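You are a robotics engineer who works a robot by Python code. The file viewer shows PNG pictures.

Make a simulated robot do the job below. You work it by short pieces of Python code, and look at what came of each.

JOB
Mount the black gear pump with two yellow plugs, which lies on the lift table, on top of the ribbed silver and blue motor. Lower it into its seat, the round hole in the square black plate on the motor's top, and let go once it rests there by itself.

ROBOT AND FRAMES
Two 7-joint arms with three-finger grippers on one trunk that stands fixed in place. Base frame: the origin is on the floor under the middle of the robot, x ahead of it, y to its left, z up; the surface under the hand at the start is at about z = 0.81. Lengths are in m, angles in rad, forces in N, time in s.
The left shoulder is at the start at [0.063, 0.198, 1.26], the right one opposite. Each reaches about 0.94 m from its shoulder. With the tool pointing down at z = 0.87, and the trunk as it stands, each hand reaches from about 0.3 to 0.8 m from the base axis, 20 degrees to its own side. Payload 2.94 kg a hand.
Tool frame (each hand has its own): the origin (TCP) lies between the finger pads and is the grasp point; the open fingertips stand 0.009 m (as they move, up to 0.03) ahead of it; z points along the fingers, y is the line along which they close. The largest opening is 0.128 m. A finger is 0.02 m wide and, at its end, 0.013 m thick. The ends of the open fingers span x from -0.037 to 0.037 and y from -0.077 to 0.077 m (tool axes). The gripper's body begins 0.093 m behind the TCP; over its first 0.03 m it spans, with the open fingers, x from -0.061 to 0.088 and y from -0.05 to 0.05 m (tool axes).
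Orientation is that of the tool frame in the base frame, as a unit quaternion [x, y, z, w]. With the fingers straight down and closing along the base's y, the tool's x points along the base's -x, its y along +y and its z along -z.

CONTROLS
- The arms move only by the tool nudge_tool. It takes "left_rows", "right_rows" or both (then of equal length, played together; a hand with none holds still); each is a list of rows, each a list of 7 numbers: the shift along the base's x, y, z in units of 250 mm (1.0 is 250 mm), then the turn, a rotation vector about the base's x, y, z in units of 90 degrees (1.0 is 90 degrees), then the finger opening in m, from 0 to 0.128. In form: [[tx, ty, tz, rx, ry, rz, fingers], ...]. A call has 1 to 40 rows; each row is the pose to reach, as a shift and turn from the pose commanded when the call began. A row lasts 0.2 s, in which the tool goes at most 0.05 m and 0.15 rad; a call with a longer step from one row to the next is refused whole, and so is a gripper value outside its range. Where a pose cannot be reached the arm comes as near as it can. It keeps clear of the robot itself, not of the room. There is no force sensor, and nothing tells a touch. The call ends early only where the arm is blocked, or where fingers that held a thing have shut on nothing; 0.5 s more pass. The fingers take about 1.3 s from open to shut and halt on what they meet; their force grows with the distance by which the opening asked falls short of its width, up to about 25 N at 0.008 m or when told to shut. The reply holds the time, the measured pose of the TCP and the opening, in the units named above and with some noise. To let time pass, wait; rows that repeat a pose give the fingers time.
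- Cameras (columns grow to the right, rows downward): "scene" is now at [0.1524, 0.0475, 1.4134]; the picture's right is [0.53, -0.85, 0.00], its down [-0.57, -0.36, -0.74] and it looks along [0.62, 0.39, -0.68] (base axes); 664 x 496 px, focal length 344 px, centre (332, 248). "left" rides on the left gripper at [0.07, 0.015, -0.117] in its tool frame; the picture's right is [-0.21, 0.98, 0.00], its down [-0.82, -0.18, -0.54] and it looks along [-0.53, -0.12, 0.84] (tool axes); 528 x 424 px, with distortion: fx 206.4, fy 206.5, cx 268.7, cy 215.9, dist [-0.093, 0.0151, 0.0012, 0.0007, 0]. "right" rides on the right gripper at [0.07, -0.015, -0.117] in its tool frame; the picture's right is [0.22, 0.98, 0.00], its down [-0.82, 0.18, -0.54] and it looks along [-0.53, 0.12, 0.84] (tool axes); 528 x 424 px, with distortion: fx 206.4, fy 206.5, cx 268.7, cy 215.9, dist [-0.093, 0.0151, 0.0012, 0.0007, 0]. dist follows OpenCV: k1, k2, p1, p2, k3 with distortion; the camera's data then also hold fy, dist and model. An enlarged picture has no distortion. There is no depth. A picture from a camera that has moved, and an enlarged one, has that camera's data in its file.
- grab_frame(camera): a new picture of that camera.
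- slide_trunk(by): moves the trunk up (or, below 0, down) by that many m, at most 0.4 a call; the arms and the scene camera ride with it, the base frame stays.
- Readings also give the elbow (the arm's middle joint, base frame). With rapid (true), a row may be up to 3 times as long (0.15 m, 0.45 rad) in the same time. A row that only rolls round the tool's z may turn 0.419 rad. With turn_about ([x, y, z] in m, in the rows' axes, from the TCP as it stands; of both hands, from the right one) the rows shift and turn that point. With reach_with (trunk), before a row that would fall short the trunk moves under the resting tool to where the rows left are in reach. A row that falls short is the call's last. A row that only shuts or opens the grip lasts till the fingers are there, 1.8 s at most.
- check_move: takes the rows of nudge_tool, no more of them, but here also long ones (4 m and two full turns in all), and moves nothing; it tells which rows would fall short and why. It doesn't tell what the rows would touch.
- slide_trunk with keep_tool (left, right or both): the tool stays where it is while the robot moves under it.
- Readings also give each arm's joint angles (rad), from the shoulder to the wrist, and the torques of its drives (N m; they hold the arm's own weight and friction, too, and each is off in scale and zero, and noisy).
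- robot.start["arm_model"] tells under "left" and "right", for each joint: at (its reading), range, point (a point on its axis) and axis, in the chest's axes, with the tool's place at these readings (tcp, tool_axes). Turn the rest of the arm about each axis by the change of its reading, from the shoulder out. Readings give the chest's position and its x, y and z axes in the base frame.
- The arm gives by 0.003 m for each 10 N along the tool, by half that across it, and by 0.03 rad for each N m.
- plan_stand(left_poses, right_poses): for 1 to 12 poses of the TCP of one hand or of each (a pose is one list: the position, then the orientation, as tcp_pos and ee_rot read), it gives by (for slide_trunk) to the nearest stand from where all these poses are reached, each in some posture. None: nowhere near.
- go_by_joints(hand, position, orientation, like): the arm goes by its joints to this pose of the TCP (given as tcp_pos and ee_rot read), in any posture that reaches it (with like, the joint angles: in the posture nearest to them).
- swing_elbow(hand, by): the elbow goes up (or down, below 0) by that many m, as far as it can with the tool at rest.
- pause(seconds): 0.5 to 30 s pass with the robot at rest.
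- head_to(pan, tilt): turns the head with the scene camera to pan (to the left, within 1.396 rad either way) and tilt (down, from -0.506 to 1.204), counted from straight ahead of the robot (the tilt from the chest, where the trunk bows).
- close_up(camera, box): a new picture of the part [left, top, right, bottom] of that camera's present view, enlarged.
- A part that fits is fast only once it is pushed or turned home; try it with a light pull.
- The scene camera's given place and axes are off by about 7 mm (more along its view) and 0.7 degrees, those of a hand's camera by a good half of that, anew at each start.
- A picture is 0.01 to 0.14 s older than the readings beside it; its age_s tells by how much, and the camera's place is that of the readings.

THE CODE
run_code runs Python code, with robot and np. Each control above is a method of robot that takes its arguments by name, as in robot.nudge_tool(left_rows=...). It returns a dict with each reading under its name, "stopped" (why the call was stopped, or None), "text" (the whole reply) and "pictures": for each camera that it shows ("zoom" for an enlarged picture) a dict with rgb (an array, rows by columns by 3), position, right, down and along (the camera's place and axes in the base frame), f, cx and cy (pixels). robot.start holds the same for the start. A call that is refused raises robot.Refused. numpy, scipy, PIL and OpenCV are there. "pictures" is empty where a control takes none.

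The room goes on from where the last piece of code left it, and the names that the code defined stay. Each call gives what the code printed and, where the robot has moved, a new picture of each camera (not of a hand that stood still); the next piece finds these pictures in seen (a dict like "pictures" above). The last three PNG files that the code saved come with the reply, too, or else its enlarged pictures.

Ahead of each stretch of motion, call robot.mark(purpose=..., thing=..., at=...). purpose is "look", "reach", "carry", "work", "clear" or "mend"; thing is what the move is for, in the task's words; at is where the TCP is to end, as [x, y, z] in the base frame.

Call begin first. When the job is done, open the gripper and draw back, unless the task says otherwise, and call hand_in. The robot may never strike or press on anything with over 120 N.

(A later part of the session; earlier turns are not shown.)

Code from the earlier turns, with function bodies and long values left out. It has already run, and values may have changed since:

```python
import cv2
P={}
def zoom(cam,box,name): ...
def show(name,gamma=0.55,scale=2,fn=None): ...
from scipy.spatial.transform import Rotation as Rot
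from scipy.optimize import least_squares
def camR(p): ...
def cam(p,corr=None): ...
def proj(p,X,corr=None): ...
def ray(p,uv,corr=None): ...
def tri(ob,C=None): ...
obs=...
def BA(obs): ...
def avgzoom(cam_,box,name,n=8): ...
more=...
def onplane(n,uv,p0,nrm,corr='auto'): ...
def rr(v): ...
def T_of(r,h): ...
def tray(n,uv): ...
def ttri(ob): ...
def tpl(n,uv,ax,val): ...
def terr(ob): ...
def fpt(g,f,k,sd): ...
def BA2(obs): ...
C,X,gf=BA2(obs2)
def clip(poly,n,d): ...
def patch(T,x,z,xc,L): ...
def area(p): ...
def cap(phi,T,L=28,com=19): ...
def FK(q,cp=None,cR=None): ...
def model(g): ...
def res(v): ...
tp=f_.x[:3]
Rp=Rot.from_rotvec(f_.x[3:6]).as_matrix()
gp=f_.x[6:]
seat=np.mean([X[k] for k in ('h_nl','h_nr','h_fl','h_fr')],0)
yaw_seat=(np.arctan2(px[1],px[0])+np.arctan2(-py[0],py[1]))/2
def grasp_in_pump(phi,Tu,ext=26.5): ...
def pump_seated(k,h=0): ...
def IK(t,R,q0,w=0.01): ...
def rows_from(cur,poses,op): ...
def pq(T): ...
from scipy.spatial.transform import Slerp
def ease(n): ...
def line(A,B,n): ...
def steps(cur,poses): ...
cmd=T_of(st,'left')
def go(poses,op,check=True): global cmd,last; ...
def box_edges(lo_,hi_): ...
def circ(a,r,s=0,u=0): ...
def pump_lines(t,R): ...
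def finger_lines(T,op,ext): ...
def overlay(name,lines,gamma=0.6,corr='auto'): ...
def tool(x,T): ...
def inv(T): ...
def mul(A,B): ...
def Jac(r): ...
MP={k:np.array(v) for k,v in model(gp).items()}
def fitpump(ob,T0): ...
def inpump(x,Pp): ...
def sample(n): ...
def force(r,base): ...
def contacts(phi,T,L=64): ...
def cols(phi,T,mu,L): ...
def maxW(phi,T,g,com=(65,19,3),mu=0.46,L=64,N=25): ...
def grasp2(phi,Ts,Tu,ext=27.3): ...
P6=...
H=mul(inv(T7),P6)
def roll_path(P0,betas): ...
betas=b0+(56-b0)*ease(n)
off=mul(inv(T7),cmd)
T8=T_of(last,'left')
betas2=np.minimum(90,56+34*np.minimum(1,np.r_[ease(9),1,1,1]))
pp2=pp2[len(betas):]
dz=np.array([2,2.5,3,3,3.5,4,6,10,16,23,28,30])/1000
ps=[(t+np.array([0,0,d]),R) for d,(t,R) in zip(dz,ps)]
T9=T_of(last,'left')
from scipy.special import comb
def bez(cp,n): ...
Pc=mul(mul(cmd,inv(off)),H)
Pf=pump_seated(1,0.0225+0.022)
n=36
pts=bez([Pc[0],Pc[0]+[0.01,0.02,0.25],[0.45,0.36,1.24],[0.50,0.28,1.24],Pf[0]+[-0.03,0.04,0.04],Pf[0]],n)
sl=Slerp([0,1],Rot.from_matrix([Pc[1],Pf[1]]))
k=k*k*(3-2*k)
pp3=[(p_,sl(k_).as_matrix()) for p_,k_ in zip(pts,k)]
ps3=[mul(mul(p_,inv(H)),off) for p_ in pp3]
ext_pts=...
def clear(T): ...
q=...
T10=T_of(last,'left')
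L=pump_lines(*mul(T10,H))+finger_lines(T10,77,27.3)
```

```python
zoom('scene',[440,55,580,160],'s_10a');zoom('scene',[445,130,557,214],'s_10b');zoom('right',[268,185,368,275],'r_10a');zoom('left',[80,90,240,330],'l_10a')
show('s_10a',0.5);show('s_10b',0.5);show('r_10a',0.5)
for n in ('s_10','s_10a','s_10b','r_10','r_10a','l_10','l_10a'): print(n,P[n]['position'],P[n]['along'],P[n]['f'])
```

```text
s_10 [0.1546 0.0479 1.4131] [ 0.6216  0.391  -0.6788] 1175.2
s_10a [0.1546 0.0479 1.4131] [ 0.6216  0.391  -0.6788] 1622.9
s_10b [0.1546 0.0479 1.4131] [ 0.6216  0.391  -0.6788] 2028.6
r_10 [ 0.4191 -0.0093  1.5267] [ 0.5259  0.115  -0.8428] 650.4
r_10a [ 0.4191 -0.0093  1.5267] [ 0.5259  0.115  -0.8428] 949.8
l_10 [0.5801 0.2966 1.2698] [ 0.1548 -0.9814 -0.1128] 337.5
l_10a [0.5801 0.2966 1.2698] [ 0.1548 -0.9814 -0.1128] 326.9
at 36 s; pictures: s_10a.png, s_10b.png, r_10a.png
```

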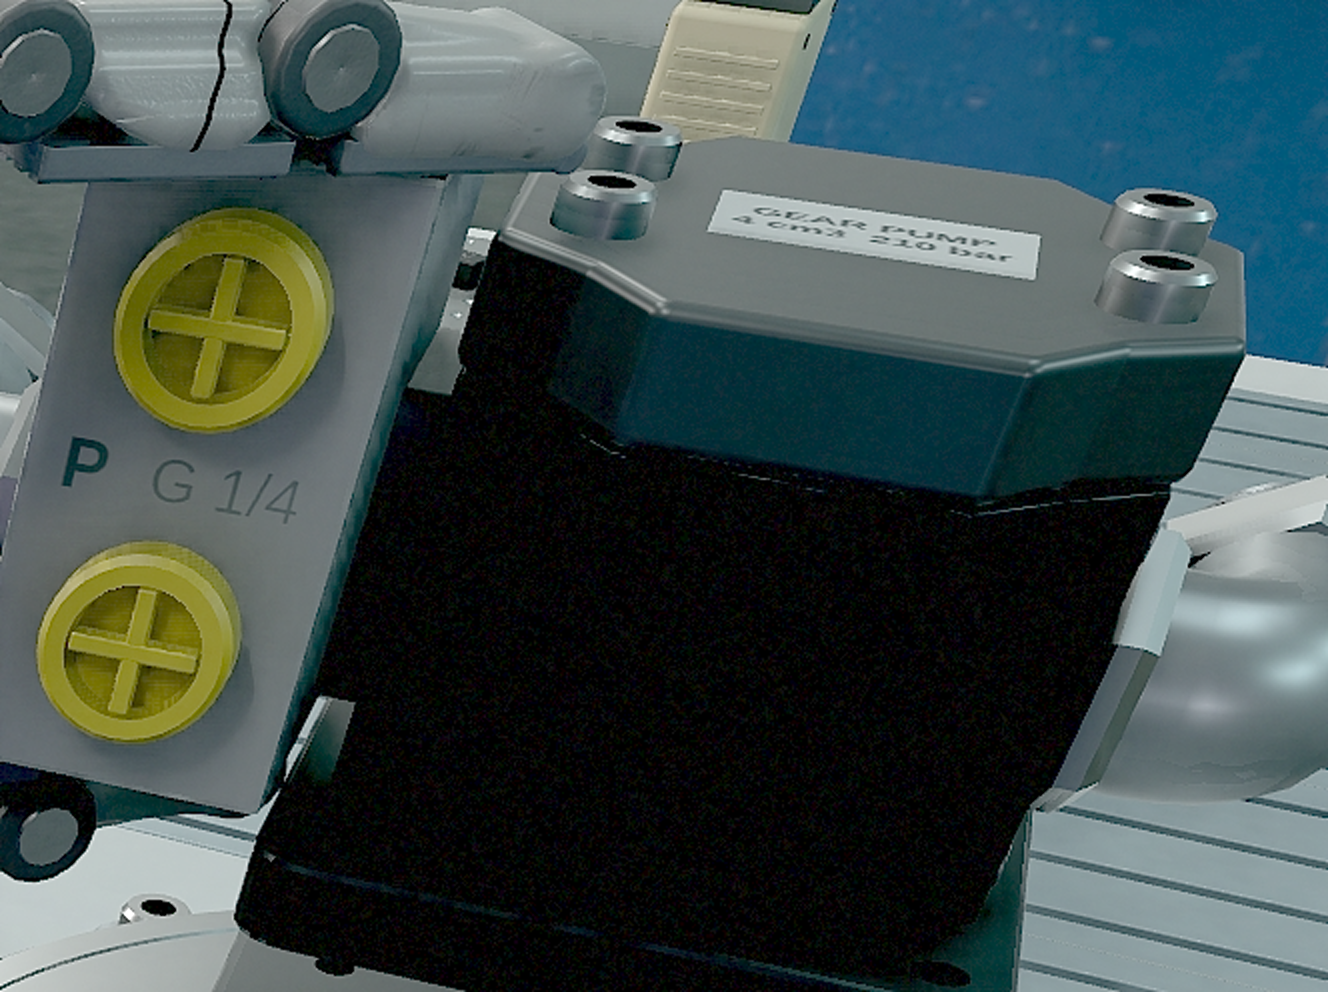

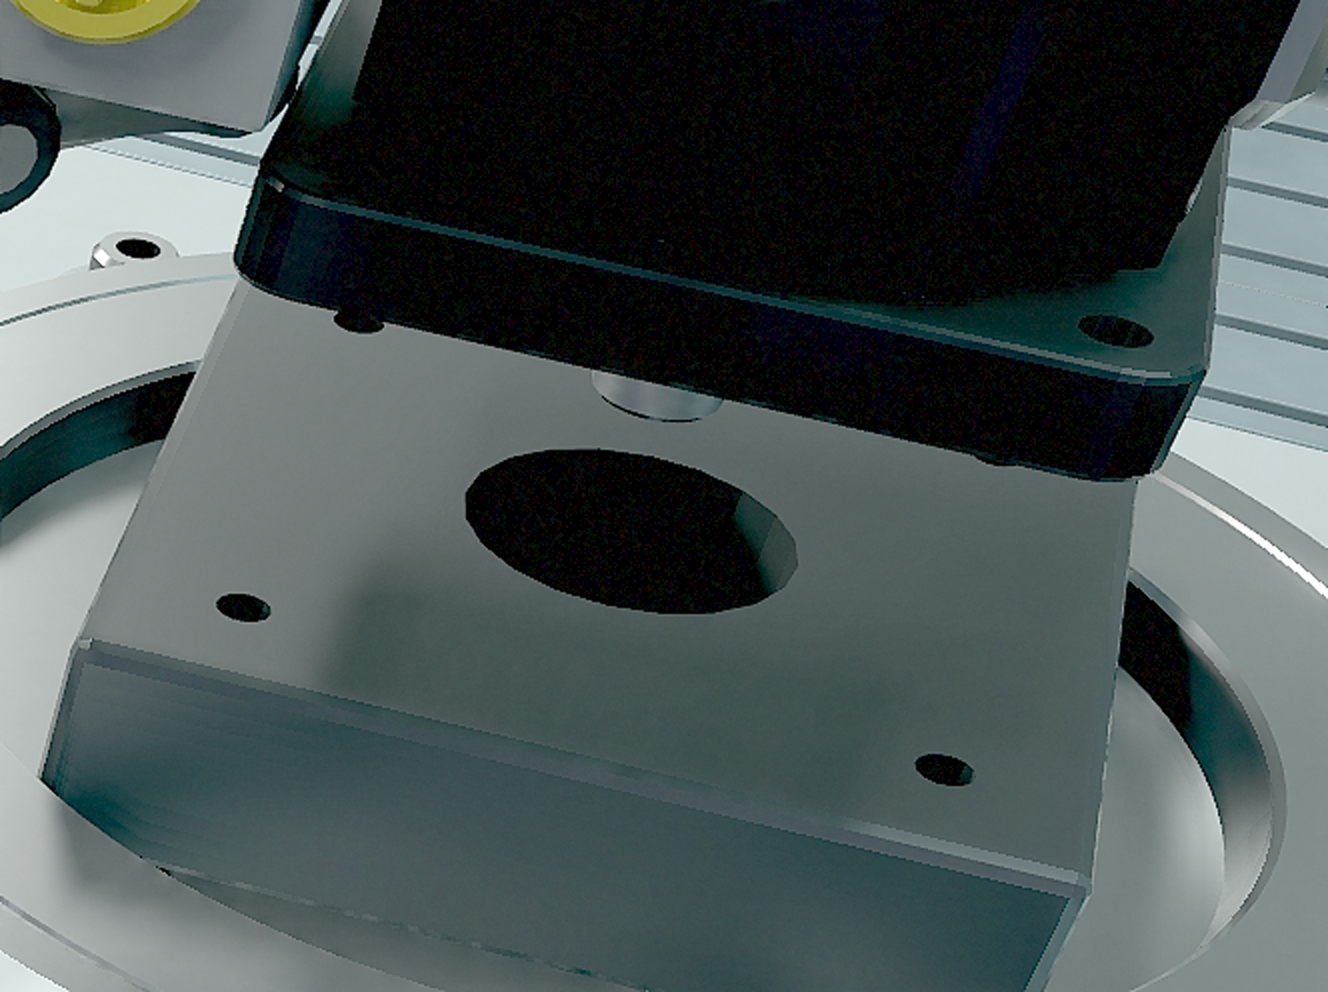

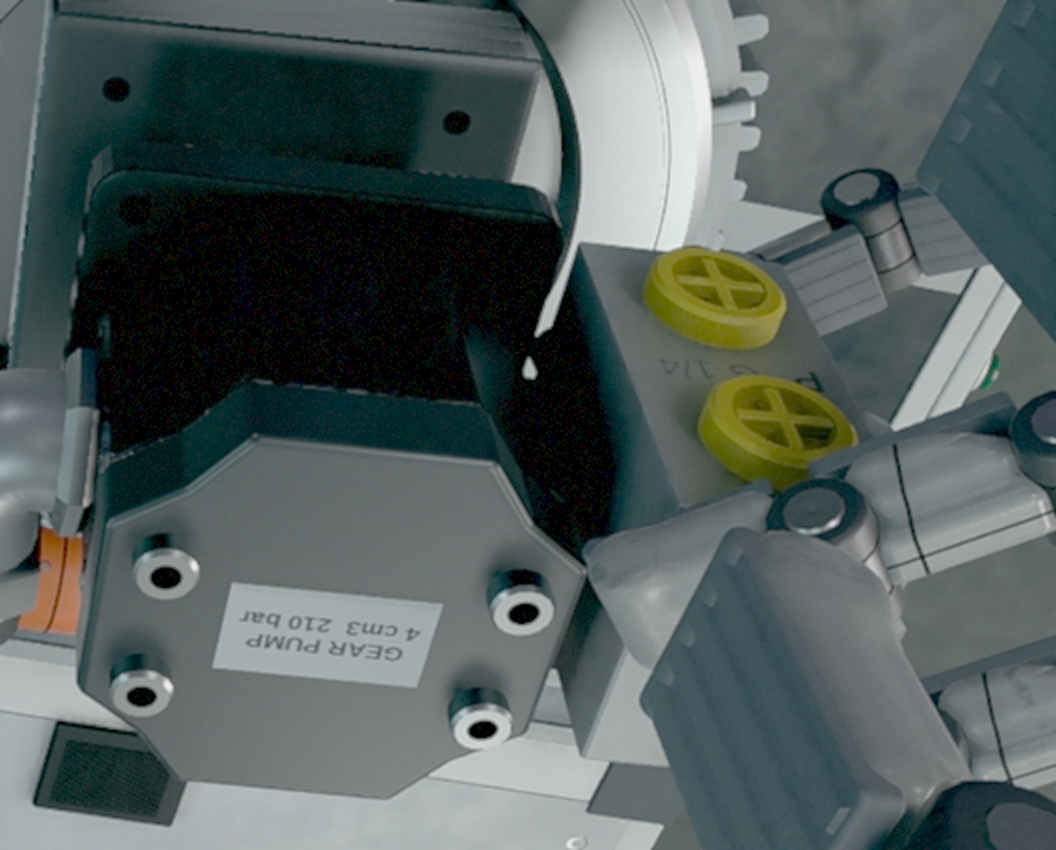

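```python
show('l_10a',0.6)
```

```text
at 36 s; pictures: l_10a.png
```

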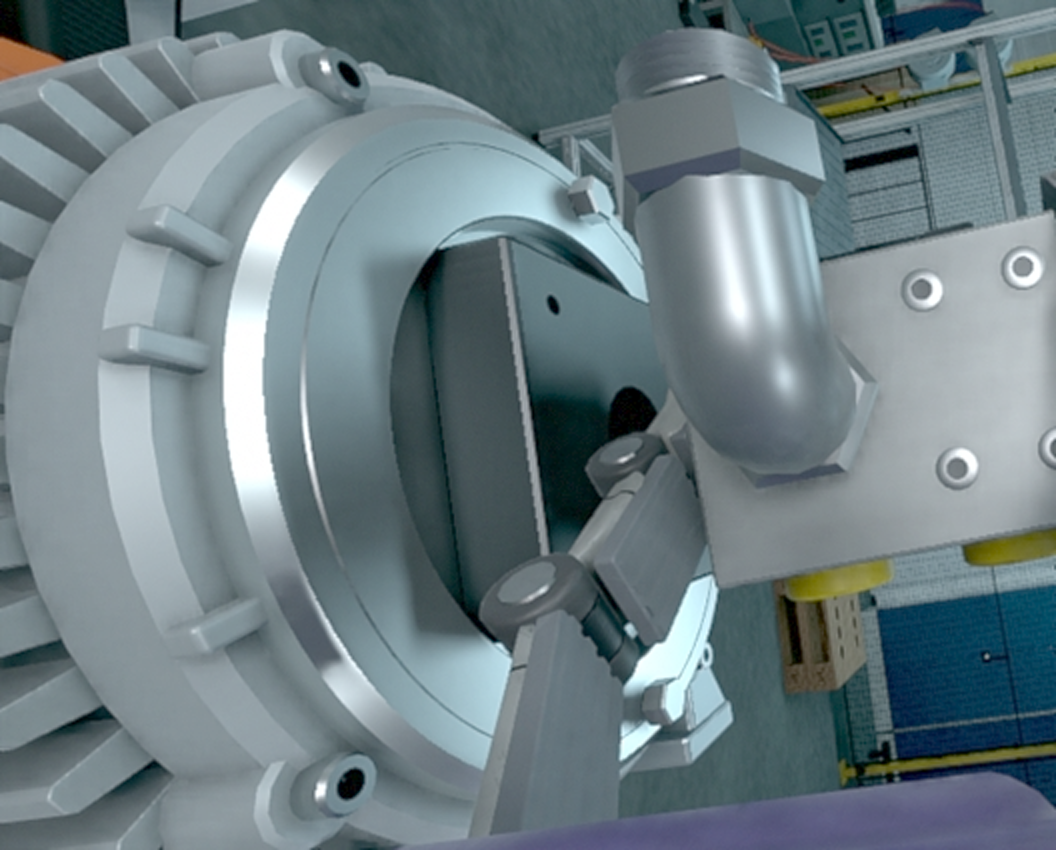

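```python
from scipy import ndimage as ndi
def blob(n,uv,rad):
    g=P[n]['rgb'].astype(float).mean(2);g=cv2.resize(g,None,fx=2,fy=2,interpolation=cv2.INTER_CUBIC);g=cv2.GaussianBlur(g,(0,0),1.0)
    u_,v_=int(uv[0]),int(uv[1]);x0,y0=max(0,u_-rad),max(0,v_-rad);w=g[y0:v_+rad+1,x0:u_+rad+1];c=g[v_-1:v_+2,u_-1:u_+2].mean();best=None
    ths=np.linspace(c+2,np.percentile(w,90),40);ok=[]
    for th in ths:
        lab,_=ndi.label(w<th);k=lab[v_-y0,u_-x0]
        if k==0: continue
        m=lab==k
        if m[0].any() or m[-1].any() or m[:,0].any() or m[:,-1].any(): break
        ok.append(ndi.binary_fill_holes(m))
    if not ok: return uv
    yy,xx=np.nonzero(ok[int(len(ok)*0.55)]);o=(xx.mean()+x0+.5,yy.mean()+y0+.5)
    return o if np.hypot(o[0]-uv[0],o[1]-uv[1])<2.5 else uv
O=[]
def add(im,t,d):
    for k,uv in d.items():
        if k[:2] in ('h_','ey','bo','sc'): uv=blob(im,uv,42)
        O.append((im,t,k,np.array(uv,float)))
for k,d in {**obs,**{k:more[k] for k in ('fh_l','spig')},'fh_r':{'s_pump':(900,599)},'eye_nl':{'s_tab':(1088,190),'l_tab':(129,659)}}.items():
    if k in('rivet','b_nob'): continue
    for im,uv in d.items(): add(im,0,{k:uv})
add('l_pre',1,{'sc1':(531,336),'sc2':(626,314),'sc3':(563,505),'sc4':(660,484),'b_fo':(714,548),'b_no':(334,627)})
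add('s_8',8,{'plug_f':(527,504),'plug_n':(527,674),'bo++':(722,419),'bo+-':(745,393),'bo-+':(977,429),'bo--':(990,402),'b_ni':(625,750)})
add('l_8',8,{'sc1':(517,396),'sc2':(622,373),'sc3':(552,581),'sc4':(660,562)})
add('s_9',9,{'bo++':(697,514),'bo+-':(720,422),'bo-+':(967,526),'bo--':(981,434),'plug_n':(533,778),'plug_f':(508,673)})
add('r_9',9,{'bo++':(488,303),'bo+-':(481,415),'bo-+':(242,380),'bo--':(243,486)})
add('l_9',9,{'sc1':(518,395),'sc2':(622,372),'sc3':(553,579),'sc4':(660,560)})
add('s_10a',10,{'bo++':(612,181),'bo+-':(639,127),'bo-+':(1166,262),'bo--':(1166,200),'plug_f':(217,330),'plug_n':(133,652),'b_ni':(254,811)})
add('s_10b',10,{'h_nl':(243,607),'h_nr':(944,770),'eye_fl':(138,248),'fh_rb':(1115,331),'hole':(631.5,531)})
add('s_10',10,{'eye_nl':(98,875),'eye_fr':(1101,748),'b_no':(222,444)})
add('r_10a',10,{'bo++':(523,612),'bo+-':(483,729),'bo-+':(165,577),'bo--':(141,696),'plug_f':(785,420),'plug_n':(720,285),'h_nr':(116,89),'h_nl':(456,122),'b_ni':(582,244),'fh_rb':(134,211)})
add('r_10',10,{'eye_nl':(698,74),'eye_fr':(111,379)})
add('l_10a',10,{'h_fl':(553,304),'eye_fl':(348,74),'eye_nl':(350,784),'b_no':(720,587)})
add('l_10',10,{'sc1':(518,396),'sc2':(622,373),'sc3':(553,580),'sc4':(660,560),'b_fo':(718,629)})
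O=[o for o in O if o[2]!='hole']
free_p={k:MP[k].astype(float) for k in ('plug_n','plug_f','b_no','b_ni','b_fo','b_fi','sc1','sc2','sc3','sc4')}
free_m={'eye_fl':X['eye_fl'],'eye_fr':X['eye_fr'],'eye_nl':np.array([0.5484,0.1704,1.1364])}
pose0={0:(tp,Rp),8:mul(T8,H),9:mul(T9,H),10:mul(T10,H)}
def GBA(O,pose0,rim=[]):
    views=sorted({(o[0][0],o[1]) for o in O});ts=sorted(pose0);fp=list(free_p);fm=list(free_m)
    def unpack(v):
        i=0;d={}
        def take(n):
            nonlocal i;i+=n;return v[i-n:i]
        d['C']={k:take(6) for k in 'slr'};d['V']={k:take(6) for k in views}
        d['T']={}
        for t in ts:
            x=take(6)/1000;d['T'][t]=(pose0[t][0]+x[:3],Rot.from_rotvec(x[3:]).as_matrix()@pose0[t][1])
        d['T'][1]=d['T'][0]
        m={k:free_p[k]+take(3) for k in fp};g=take(8)+np.array([110,30,14,22.5,37,17.8,33.7,0]);d['g']=g
        for a_,s_ in (('+',1),('-',-1)):
            for b_,u_ in (('+',1),('-',-1)): m['bo'+a_+b_]=np.array([g[0],s_*g[1],u_*g[2]+g[7]])
        m.update({'tip':np.zeros(3),'spig':np.array([g[5],0,0]),'fh_l':np.array([g[3],g[4],g[4]]),'fh_r':np.array([g[3],-g[4],g[4]]),'fh_rb':np.array([g[6],-g[4],g[4]])});d['m']=m
        w={k:free_m[k]+take(3)/1000 for k in fm};x=take(4)/1000;d['seat']=seat+x[:3];d['yaw']=yaw_seat+x[3];Rz=Rot.from_euler('z',d['yaw']).as_matrix()
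        for k,sx,sy in (('h_nl',-1,1),('h_nr',-1,-1),('h_fl',1,1),('h_fr',1,-1)): w[k]=d['seat']+Rz@np.array([sx,sy,0])*g[4]/1000
        d['w']=w;return d
    base={im:cam(P[im]) for im in {o[0] for o in O}}
    def res(v):
        d=unpack(v);r=[];cc={}
        for im,t,k,uv in O:
            if im not in cc:
                co=C[im[0]]+(d['C'][im[0]]+d['V'][(im[0],t)])/1000;c,R=base[im];cc[im]=(c+R@co[:3],R@Rot.from_rotvec(co[3:]).as_matrix())
            x=d['w'][k] if k in d['w'] else d['T'][t][0]+d['T'][t][1]@d['m'][k]/1000
            c,R=cc[im];y=(x-c)@R;p=P[im];sg=0.35 if k[:2] in ('h_','ey','bo','sc') else (0.6 if k[:2] in('pl','fh') else 1.2)
            r+=[(p['f']*y[0]/y[2]+p['cx']-uv[0]/2)/sg,(p['f']*y[1]/y[2]+p['cy']-uv[1]/2)/sg]
        for k in 'slr': r+=list(d['C'][k]/3)
        for k in views: r+=list(d['V'][k]/np.array([1,1,1,2.5,2.5,2.5]))
        r.append(d['g'][7]/0.05)
        return np.array(r)
    n=18+6*len(views)+6*len(ts)+3*len(fp)+8+3*len(fm)+4
    s=least_squares(res,np.zeros(n),loss='soft_l1',max_nfev=30);d=unpack(s.x);print('cost',round(s.cost,1),len(s.fun),n,'g',d['g'].round(2))
    for i,o in enumerate(O):
        if np.abs(s.fun[2*i:2*i+2]).max()>2: print('  ',o[:3],s.fun[2*i:2*i+2].round(1))
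    return d
def rel(d,t):
    Rz=Rot.from_euler('z',d['yaw']).as_matrix();T=d['T'][t];Rid=Rz@np.array([[0,0,-1],[0,1,0],[1,0,0.]])
    for nm,a_ in (('tip',0),('spigot',d['g'][5]),('flange',d['g'][3])): print(nm,((T[0]+T[1][:,0]*a_/1000-d['seat'])*1000).round(2))
    rv=Rot.from_matrix(T[1]@Rid.T).as_rotvec();print('tilt deg',np.degrees(rv).round(2));return Rid
D=GBA(O,pose0);Rid=rel(D,10);print(D['seat'],np.degrees(D['yaw']));print({k:v.round(1) for k,v in D['m'].items()})
```

```text
cost 35.3 315 165 g [109.09  29.9   14.    21.51  36.91  17.85  33.25   0.01]
   ('s_tab', 0, 'eye_nl') [ 2.8 -0.2]
   ('l_tab', 0, 'eye_nl') [-0.7  2.6]
   ('s_8', 8, 'b_ni') [-2.3  0.4]
   ('r_9', 9, 'bo+-') [ 2.1 -0.1]
   ('s_10a', 10, 'bo--') [2.7 0.5]
tip [-1.88  2.37 18.2 ]
spigot [-1.32  2.12 36.04]
flange [-1.2   2.07 39.69]
tilt deg [ 0.79  1.81 -0.47]
[0.6283 0.0874 1.159 ] 5.93978398277122
{'plug_n': array([57.1, 66. , 49.3]), 'plug_f': array([96. , 65.9, 49.5]), 'b_no': array([37.5, 85.2, 43.4]), 'b_ni': array([37.8, 46.5, 42.9]), 'b_fo': array([113.2,  85.7,  43.4]), 'b_fi': array([113.4,  46.9,  43.4]), 'sc1': array([86.8, 88.9, -3.7]), 'sc2': array([105.5,  89.6,  -3.4]), 'sc3': array([86.8, 88.6, 29.8]), 'sc4': array([105.5,  89.5,  29.9]), 'bo++': array([109.1,  29.9,  14. ]), 'bo+-': array([109.1,  29.9, -14. ]), 'bo-+': array([109.1, -29.9,  14. ]), 'bo--': array([109.1, -29.9, -14. ]), 'tip': array([0., 0., 0.]), 'spig': array([17.9,  0. ,  0. ]), 'fh_l': array([21.5, 36.9, 36.9]), 'fh_r': array([ 21.5, -36.9,  36.9]), 'fh_rb': array([ 33.3, -36.9,  36.9])}
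at 36 s; pictures: none, as the robot has not moved
```

```python
def corr_of(d,k,t): return C[k]+(d['C'][k]+d['V'][(k,t)])/1000
def seat_lines(d):
    t=np.linspace(0,2*np.pi,50);return [d['seat']+np.c_[0.0184*np.cos(t),0.0184*np.sin(t),0*t]]
L=pump_lines(*D['T'][10])+seat_lines(D)
for im in ('s_10b','r_10a','l_10a'): overlay(im,L,0.5,corr_of(D,im[0],10))
for t,T_ in ((8,T8),(9,T9),(10,T10)):
    h=mul(inv(T_),D['T'][t]);print(t,(h[0]-H[0])*1000,np.degrees(Rot.from_matrix(h[1]@H[1].T).as_rotvec()))
print(D['C'],D['V'])
```

```text
8 [-2.895 -1.185 -4.375] [ 1.0598 -0.4356 -0.8147]
9 [-2.1123 -1.3635 -2.2105] [ 1.4668 -0.539  -0.963 ]
10 [-2.9024 -1.3523 -2.8267] [ 1.6667 -0.4414 -0.8764]
{'s': array([ 0.7594, -0.8621, -0.7449, -1.5042, -0.9993, -0.9101]), 'l': array([-1.2091,  1.0427,  0.5644,  0.0094,  1.3528, -0.3055]), 'r': array([-0.6785,  0.7951, -0.5261,  0.6391,  0.467 , -0.1456])} {('l', 0): array([ 0.0135, -0.4147, -0.5361,  0.6136, -0.1316, -0.7436]), ('l', 1): array([ 0.5908,  0.413 ,  0.5213, -0.6286,  0.5469,  0.3528]), ('l', 8): array([ 0.0352, -0.3135,  0.0891,  0.1039,  0.0194,  0.2161]), ('l', 9): array([-0.231 , -0.329 , -0.2169,  0.3863, -0.1891, -0.3255]), ('l', 10): array([-0.5135,  1.0446,  0.1989, -0.4738,  0.6428,  0.2614]), ('r', 0): array([-0.0731, -0.1256,  0.1639,  0.557 ,  0.1409,  0.0447]), ('r', 9): array([-0.3174, -0.1401, -0.3155,  1.2874,  0.2657,  0.7986]), ('r', 10): array([ 0.3167,  0.3721,  0.0819, -1.4502, -0.0844, -0.9725]), ('s', 0): array([ 0.1749, -0.1602,  0.3688, -0.0824,  0.0173,  0.2448]), ('s', 8): array([-0.0931,  0.1183, -0.2873, -0.886 , -0.8618, -0.1249]), ('s', 9): array([ 0.0481,  0.0076,  0.0412, -0.028 ,  0.4257, -2.1185]), ('s', 10): array([-0.046 , -0.059 , -0.195 ,  0.0119, -0.2827,  0.9555])}
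at 36 s; pictures: s_10b_o.png, r_10a_o.png, l_10a_o.png
```

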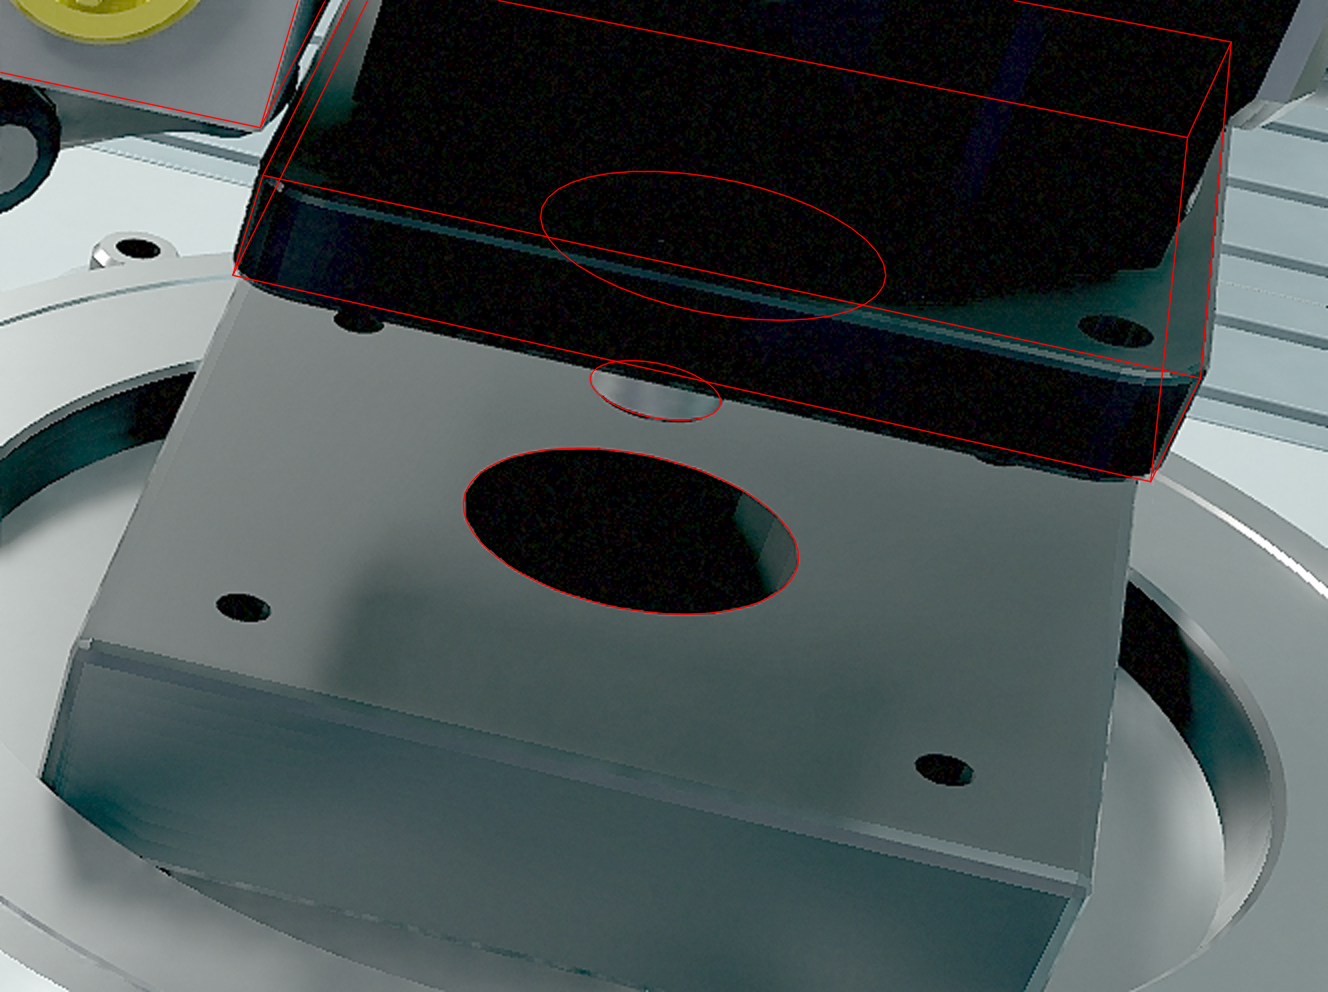

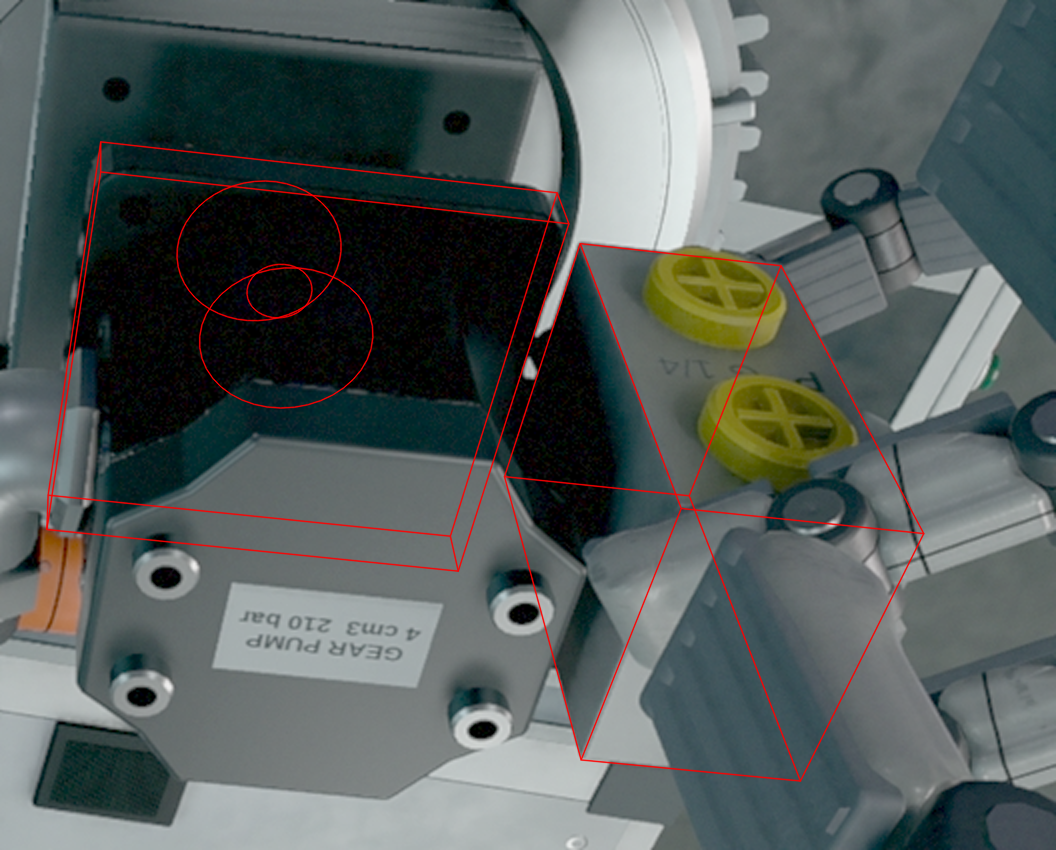

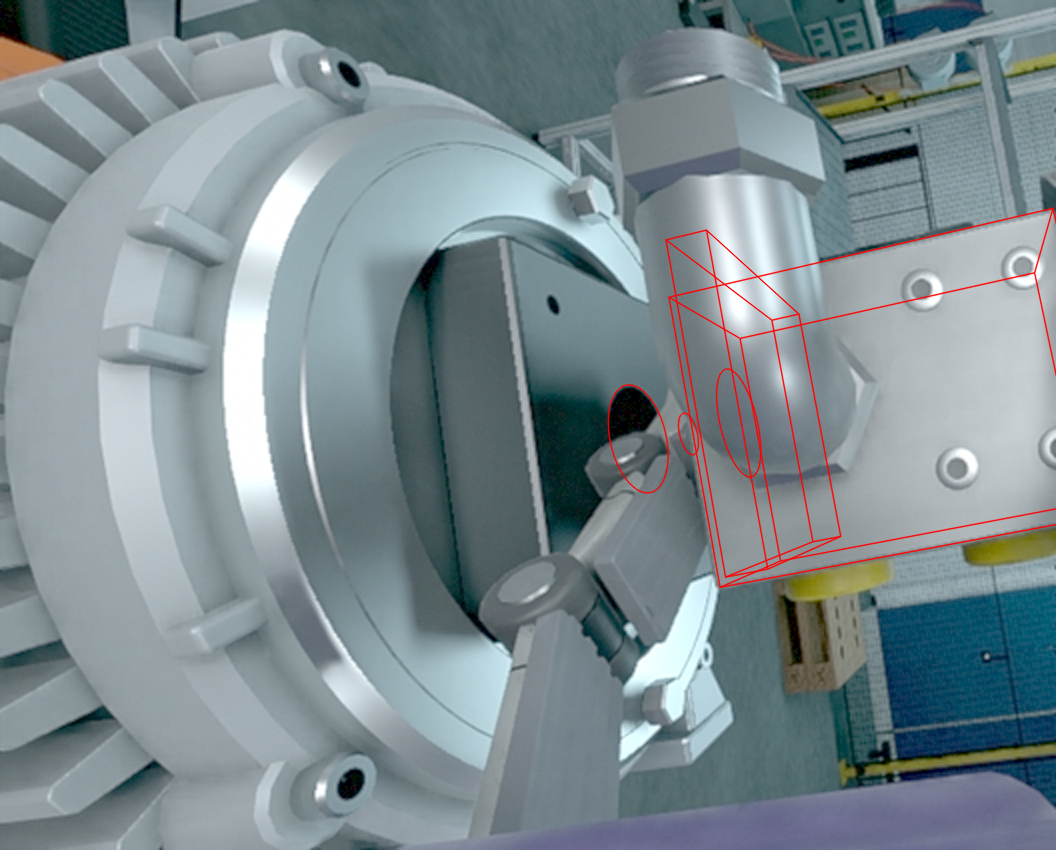

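```python
def target_cmd(d,t,h_spig):
    Rid=Rot.from_euler('z',d['yaw']).as_matrix()@np.array([[0,0,-1],[0,1,0],[1,0,0.]])
    want=(d['seat']+np.array([0,0,h_spig-d['g'][5]/1000]),Rid)
    return mul(mul(want,inv(d['T'][t])),cmd)
tg_=target_cmd(D,10,0.004)
robot.mark(purpose='carry',thing='black gear pump',at=[float(v) for v in target_cmd(D,10,-0.004)[0]])
r=go(line(cmd,tg_,7),0.0)
T11=T_of(last,'left');tau11=np.array(last['left_joint torques'])
def shots(t):
    zoom('scene',[435,70,575,175],f's_{t}a');zoom('scene',[415,130,575,250],f's_{t}b');zoom('right',[248,172,358,268],f'r_{t}a');zoom('left',[110,80,340,345],f'l_{t}a')
shots(11)
pred=mul(mul(T11,inv(T10)),D['T'][10])
def auto(t,pred,d,spec):
    for im,ks in spec.items():
        co=corr_of(d,im[0],max(k[1] for k in d['V'] if k[0]==im[0]));Ls=[]
        for k in ks:
            x=d['w'][k] if k in d['w'] else pred[0]+pred[1]@d['m'][k]/1000
            print(im,k,(proj(P[im],x,co)[0]*2).round(0))
show('s_11a',.5);show('s_11b',.5);show('r_11a',.5)
```

```text
time: 38.7
left_tcp_pos: [0.6001, 0.159, 1.2214]
left_ee_rot: [0.653, 0.248, 0.251, 0.67]
left_opening: 0.077
left_joint angles: [0.785, 0.276, 0.525, 2.11, 1.292, -1.328, -2.098]
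left_joint torques: [28.51, 6.87, 4.15, 12.23, 3.88, 6.55, 0.47]
left_elbow: [0.2435, 0.2737, 0.95]
right_tcp_pos: [0.4903, 0.0066, 1.4088]
right_ee_rot: [0.001, 1.0, -0.001, -0.001]
right_opening: 0.1279
right_joint angles: [2.581, 0.885, -1.4, 1.395, -0.923, 1.892, -1.958]
right_joint torques: [20.77, 5.67, 8.99, -6.23, 0.05, -0.08, 0.16]
right_elbow: [0.3461, -0.2705, 1.527]
left joints allow a turn about the tool's z of: [0.873, -5.411]
trunk travel left (down, up): [-0.473, 0.074]
chest position: [0.0362, 0.0008, 1.268]
chest axes: [[0.9304, -0.0001, -0.3666], [0.0, 1.0, -0.0003], [0.3666, 0.0003, 0.9304]]
head pan, tilt: [0.56, 0.745]
stopped None err mm [-0.1  0.  -1. ] deg [ 0.15  0.54 -0.07]
at 39 s; pictures: scene, left, s_11a.png, s_11b.png, r_11a.png
```

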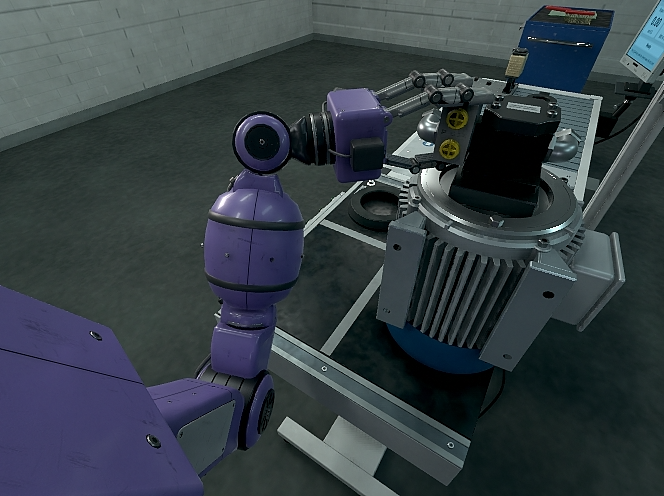

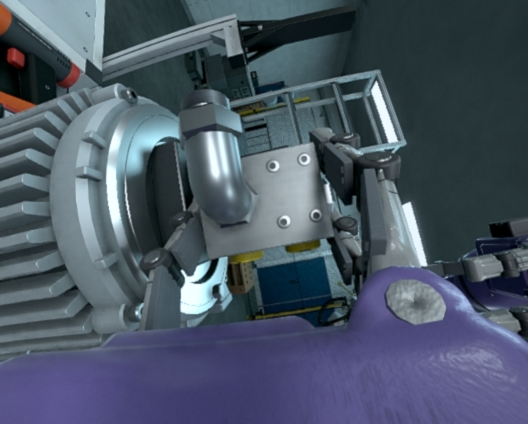

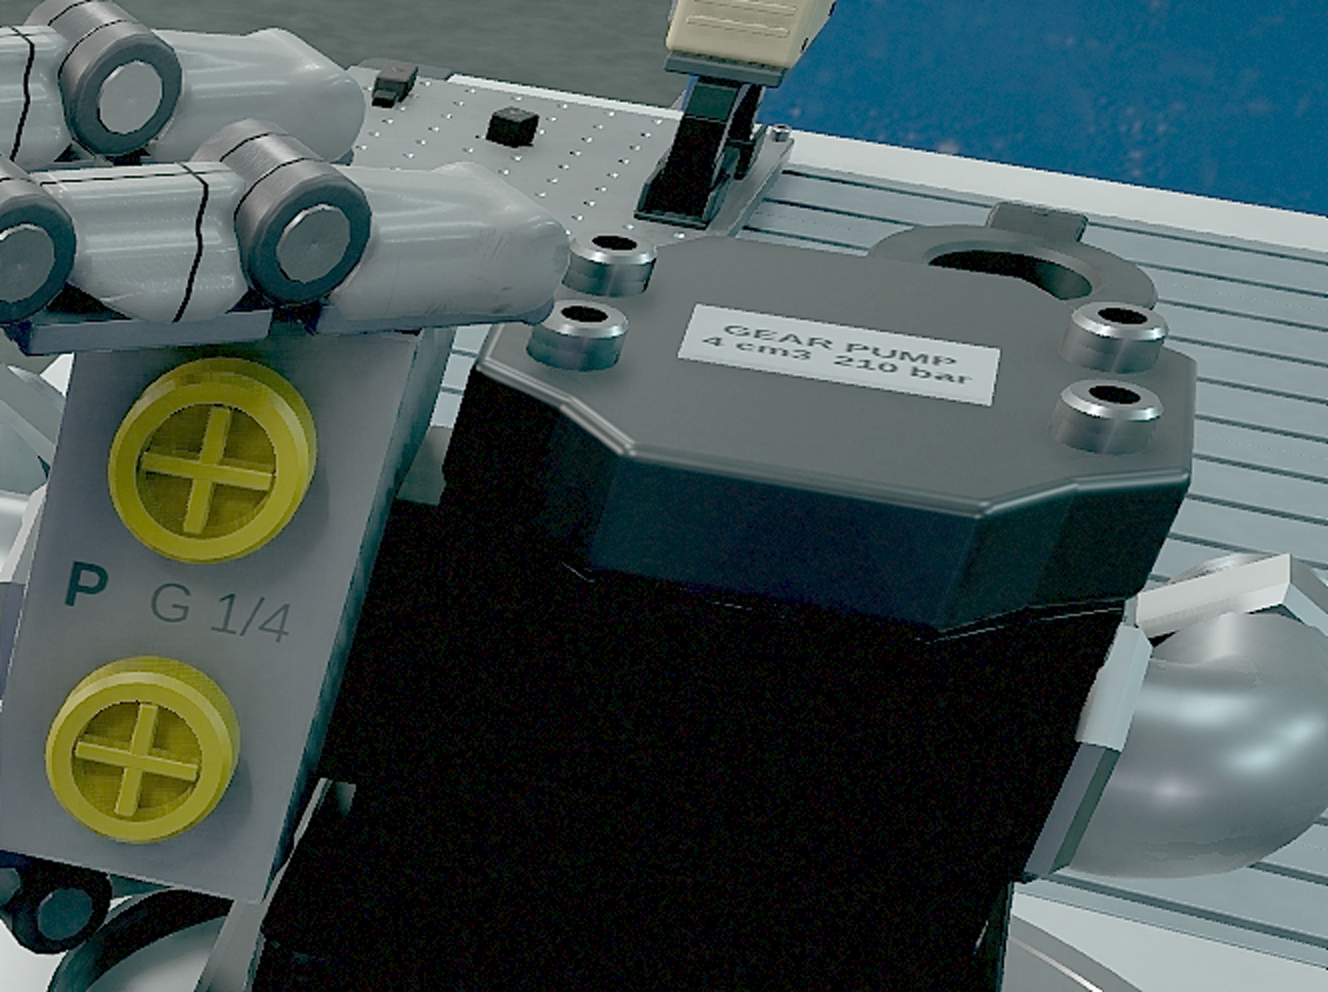

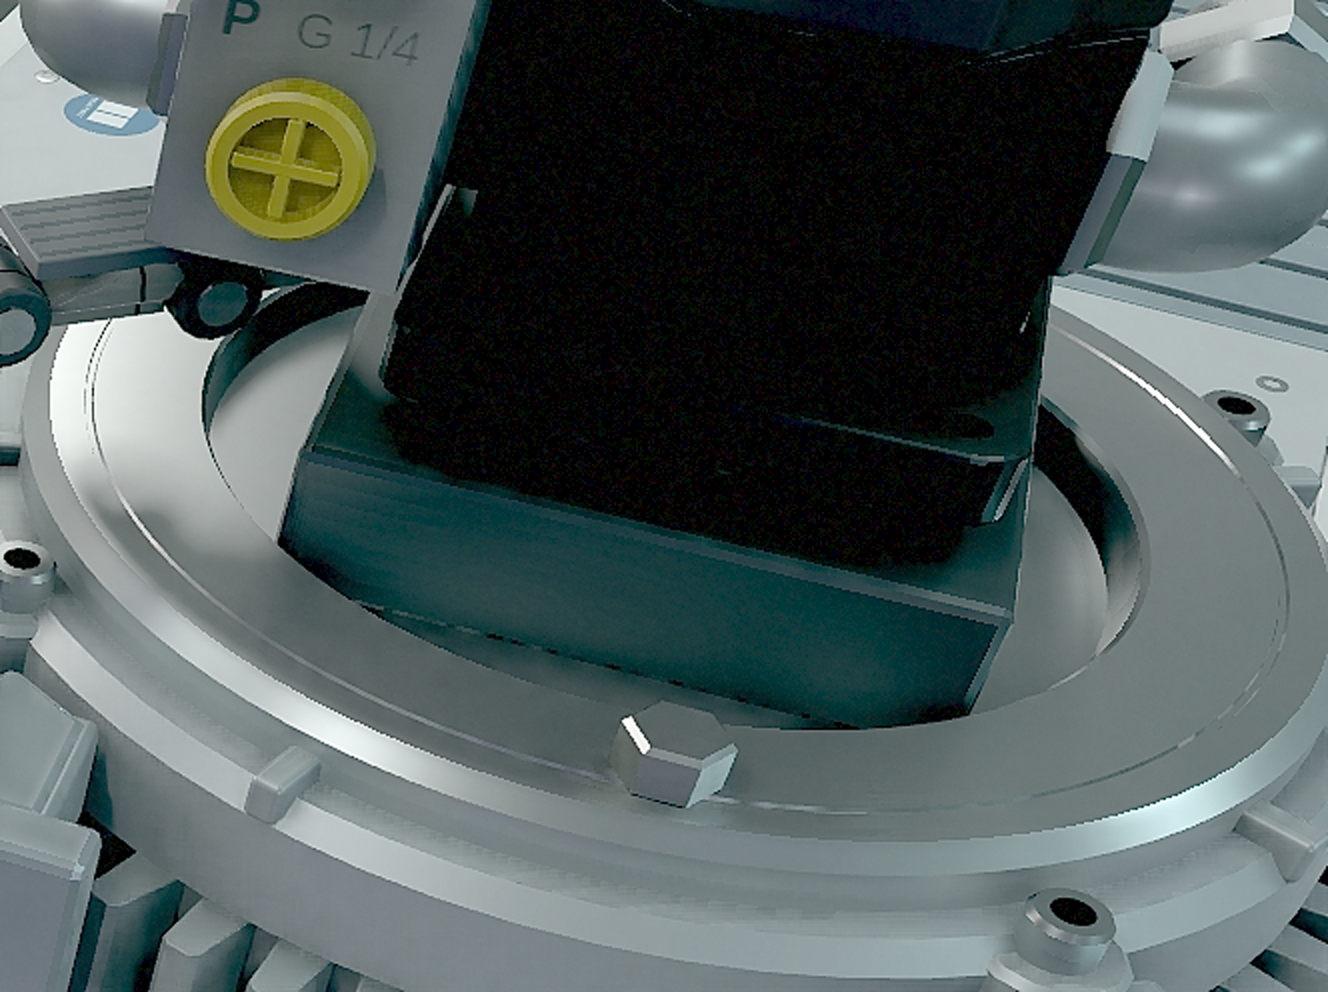

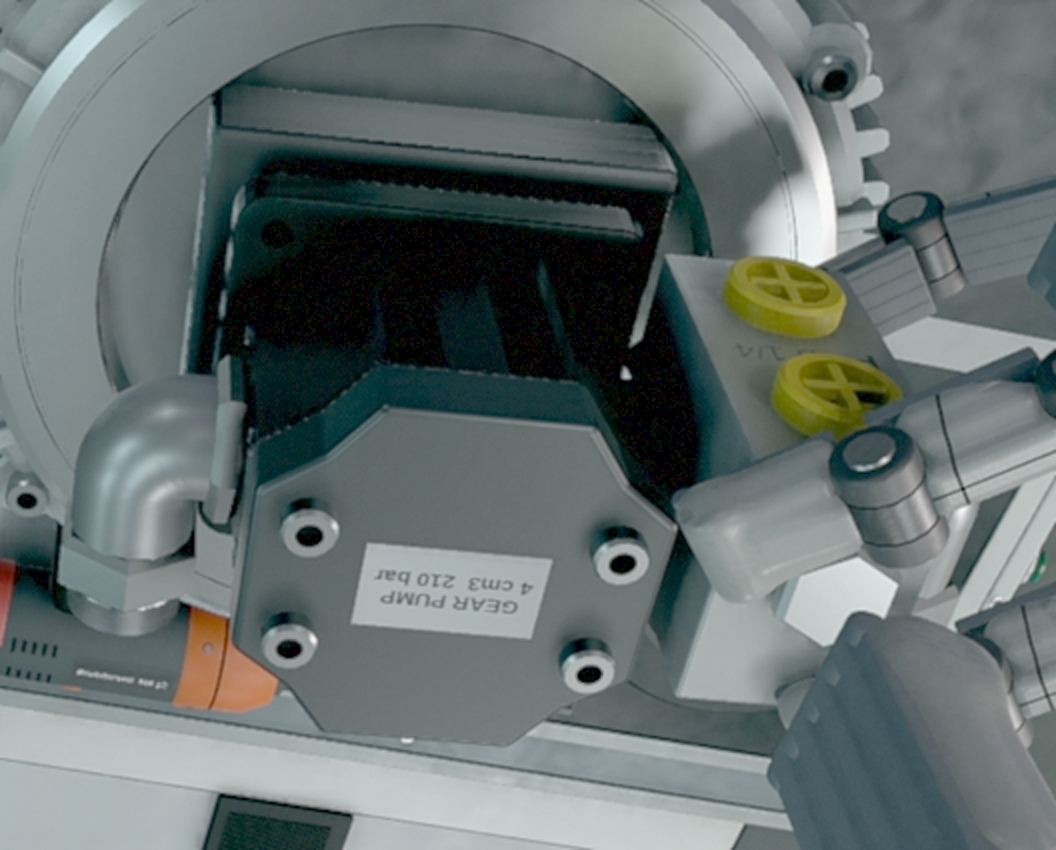

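```python
show('l_11a',0.6)
```

```text
at 39 s; pictures: l_11a.png
```

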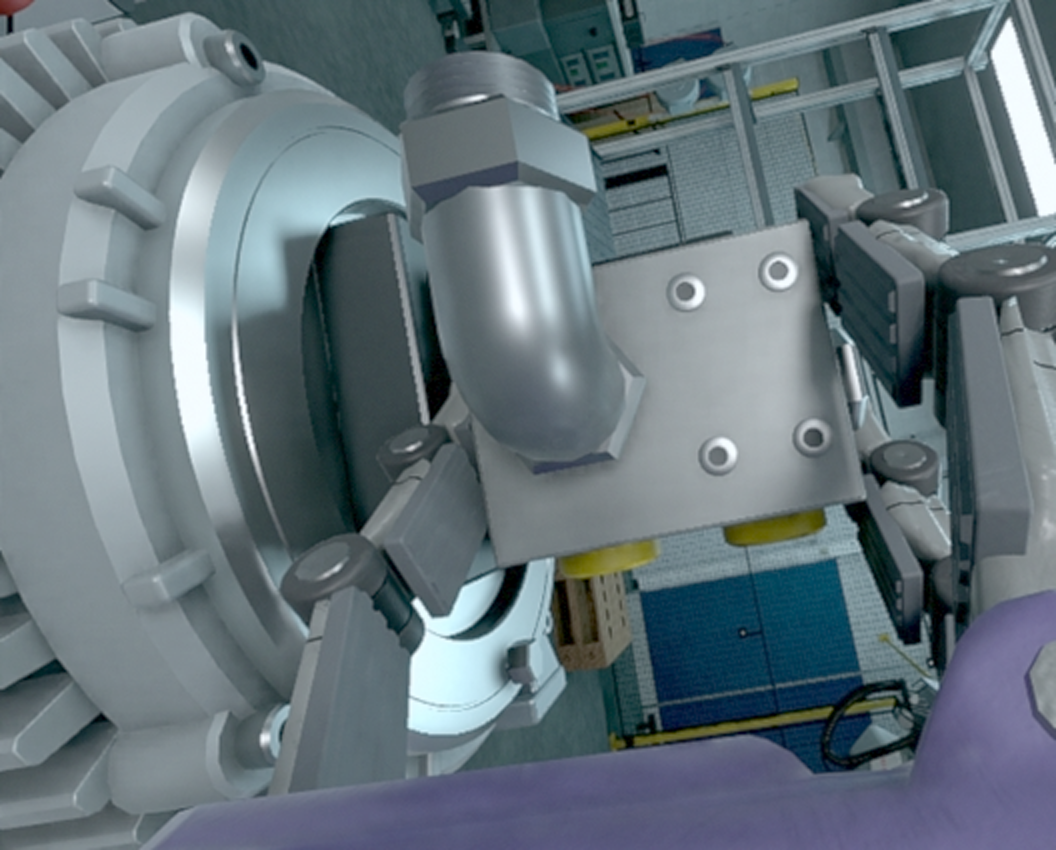

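```python
add('s_11a',11,{'bo++':(584,314),'bo+-':(613,243),'bo-+':(1113,395),'bo--':(1122,316),'plug_f':(207,470),'plug_n':(138,760),'b_ni':(262,901)})
add('s_11b',11,{'eye_nl':(22,559),'eye_fr':(1237,405),'fh_rb':(966,425),'b_no':(144,241)})
add('r_11a',11,{'bo++':(623,563),'bo+-':(589,673),'bo-+':(310,536),'bo--':(289,649),'plug_f':(842,388),'plug_n':(790,286),'b_ni':(667,255),'fh_rb':(278,235),'eye_nl':(835,81),'eye_fr':(26,500)})
add('l_11a',11,{'eye_fl':(248,57),'sc1':(686,292),'sc2':(778,272),'sc3':(718,455),'sc4':(813,437),'b_fo':(863,498),'b_no':(498,567)})
pose0[11]=pred
D=GBA(O,pose0);rel(D,10);rel(D,11)
print('predicted by TCP',(pred[0]+pred[1][:,0]*0.01785-D['seat'])*1000)
gp[9]=21.8
L=pump_lines(*D['T'][11])+seat_lines(D)
Rz=Rot.from_euler('z',D['yaw']).as_matrix();plate=[D['seat']+np.array([[-1,-1,0],[-1,1,0],[1,1,0],[1,-1,0],[-1,-1,0]])*0.052@Rz.T]
for im in ('s_11b','r_11a','l_11a'): overlay(im,L+plate,0.5,corr_of(D,im[0],11))
```

```text
cost 42.9 389 189 g [109.03  29.94  13.99  21.55  36.91  17.85  33.18   0.01]
   ('s_tab', 0, 'eye_nl') [ 2.9 -0.2]
   ('l_tab', 0, 'eye_nl') [-0.7  2.6]
   ('s_8', 8, 'b_ni') [-2.2  0.5]
   ('r_9', 9, 'bo+-') [ 2.1 -0.1]
   ('s_10a', 10, 'bo--') [3.6 0.6]
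   ('r_11a', 11, 'plug_n') [-2.3 -0.5]
tip [-1.73  2.35 18.25]
spigot [-1.17  2.1  36.09]
flange [-1.06  2.05 39.78]
tilt deg [ 0.78  1.79 -0.54]
tip [ -2.04  -1.04 -12.17]
spigot [-2.01 -1.    5.68]
flange [-2.   -0.99  9.38]
tilt deg [-0.13  0.11 -0.34]
predicted by TCP [-3.2136 -1.8119  4.9383]
at 39 s; pictures: s_11b_o.png, r_11a_o.png, l_11a_o.png
```

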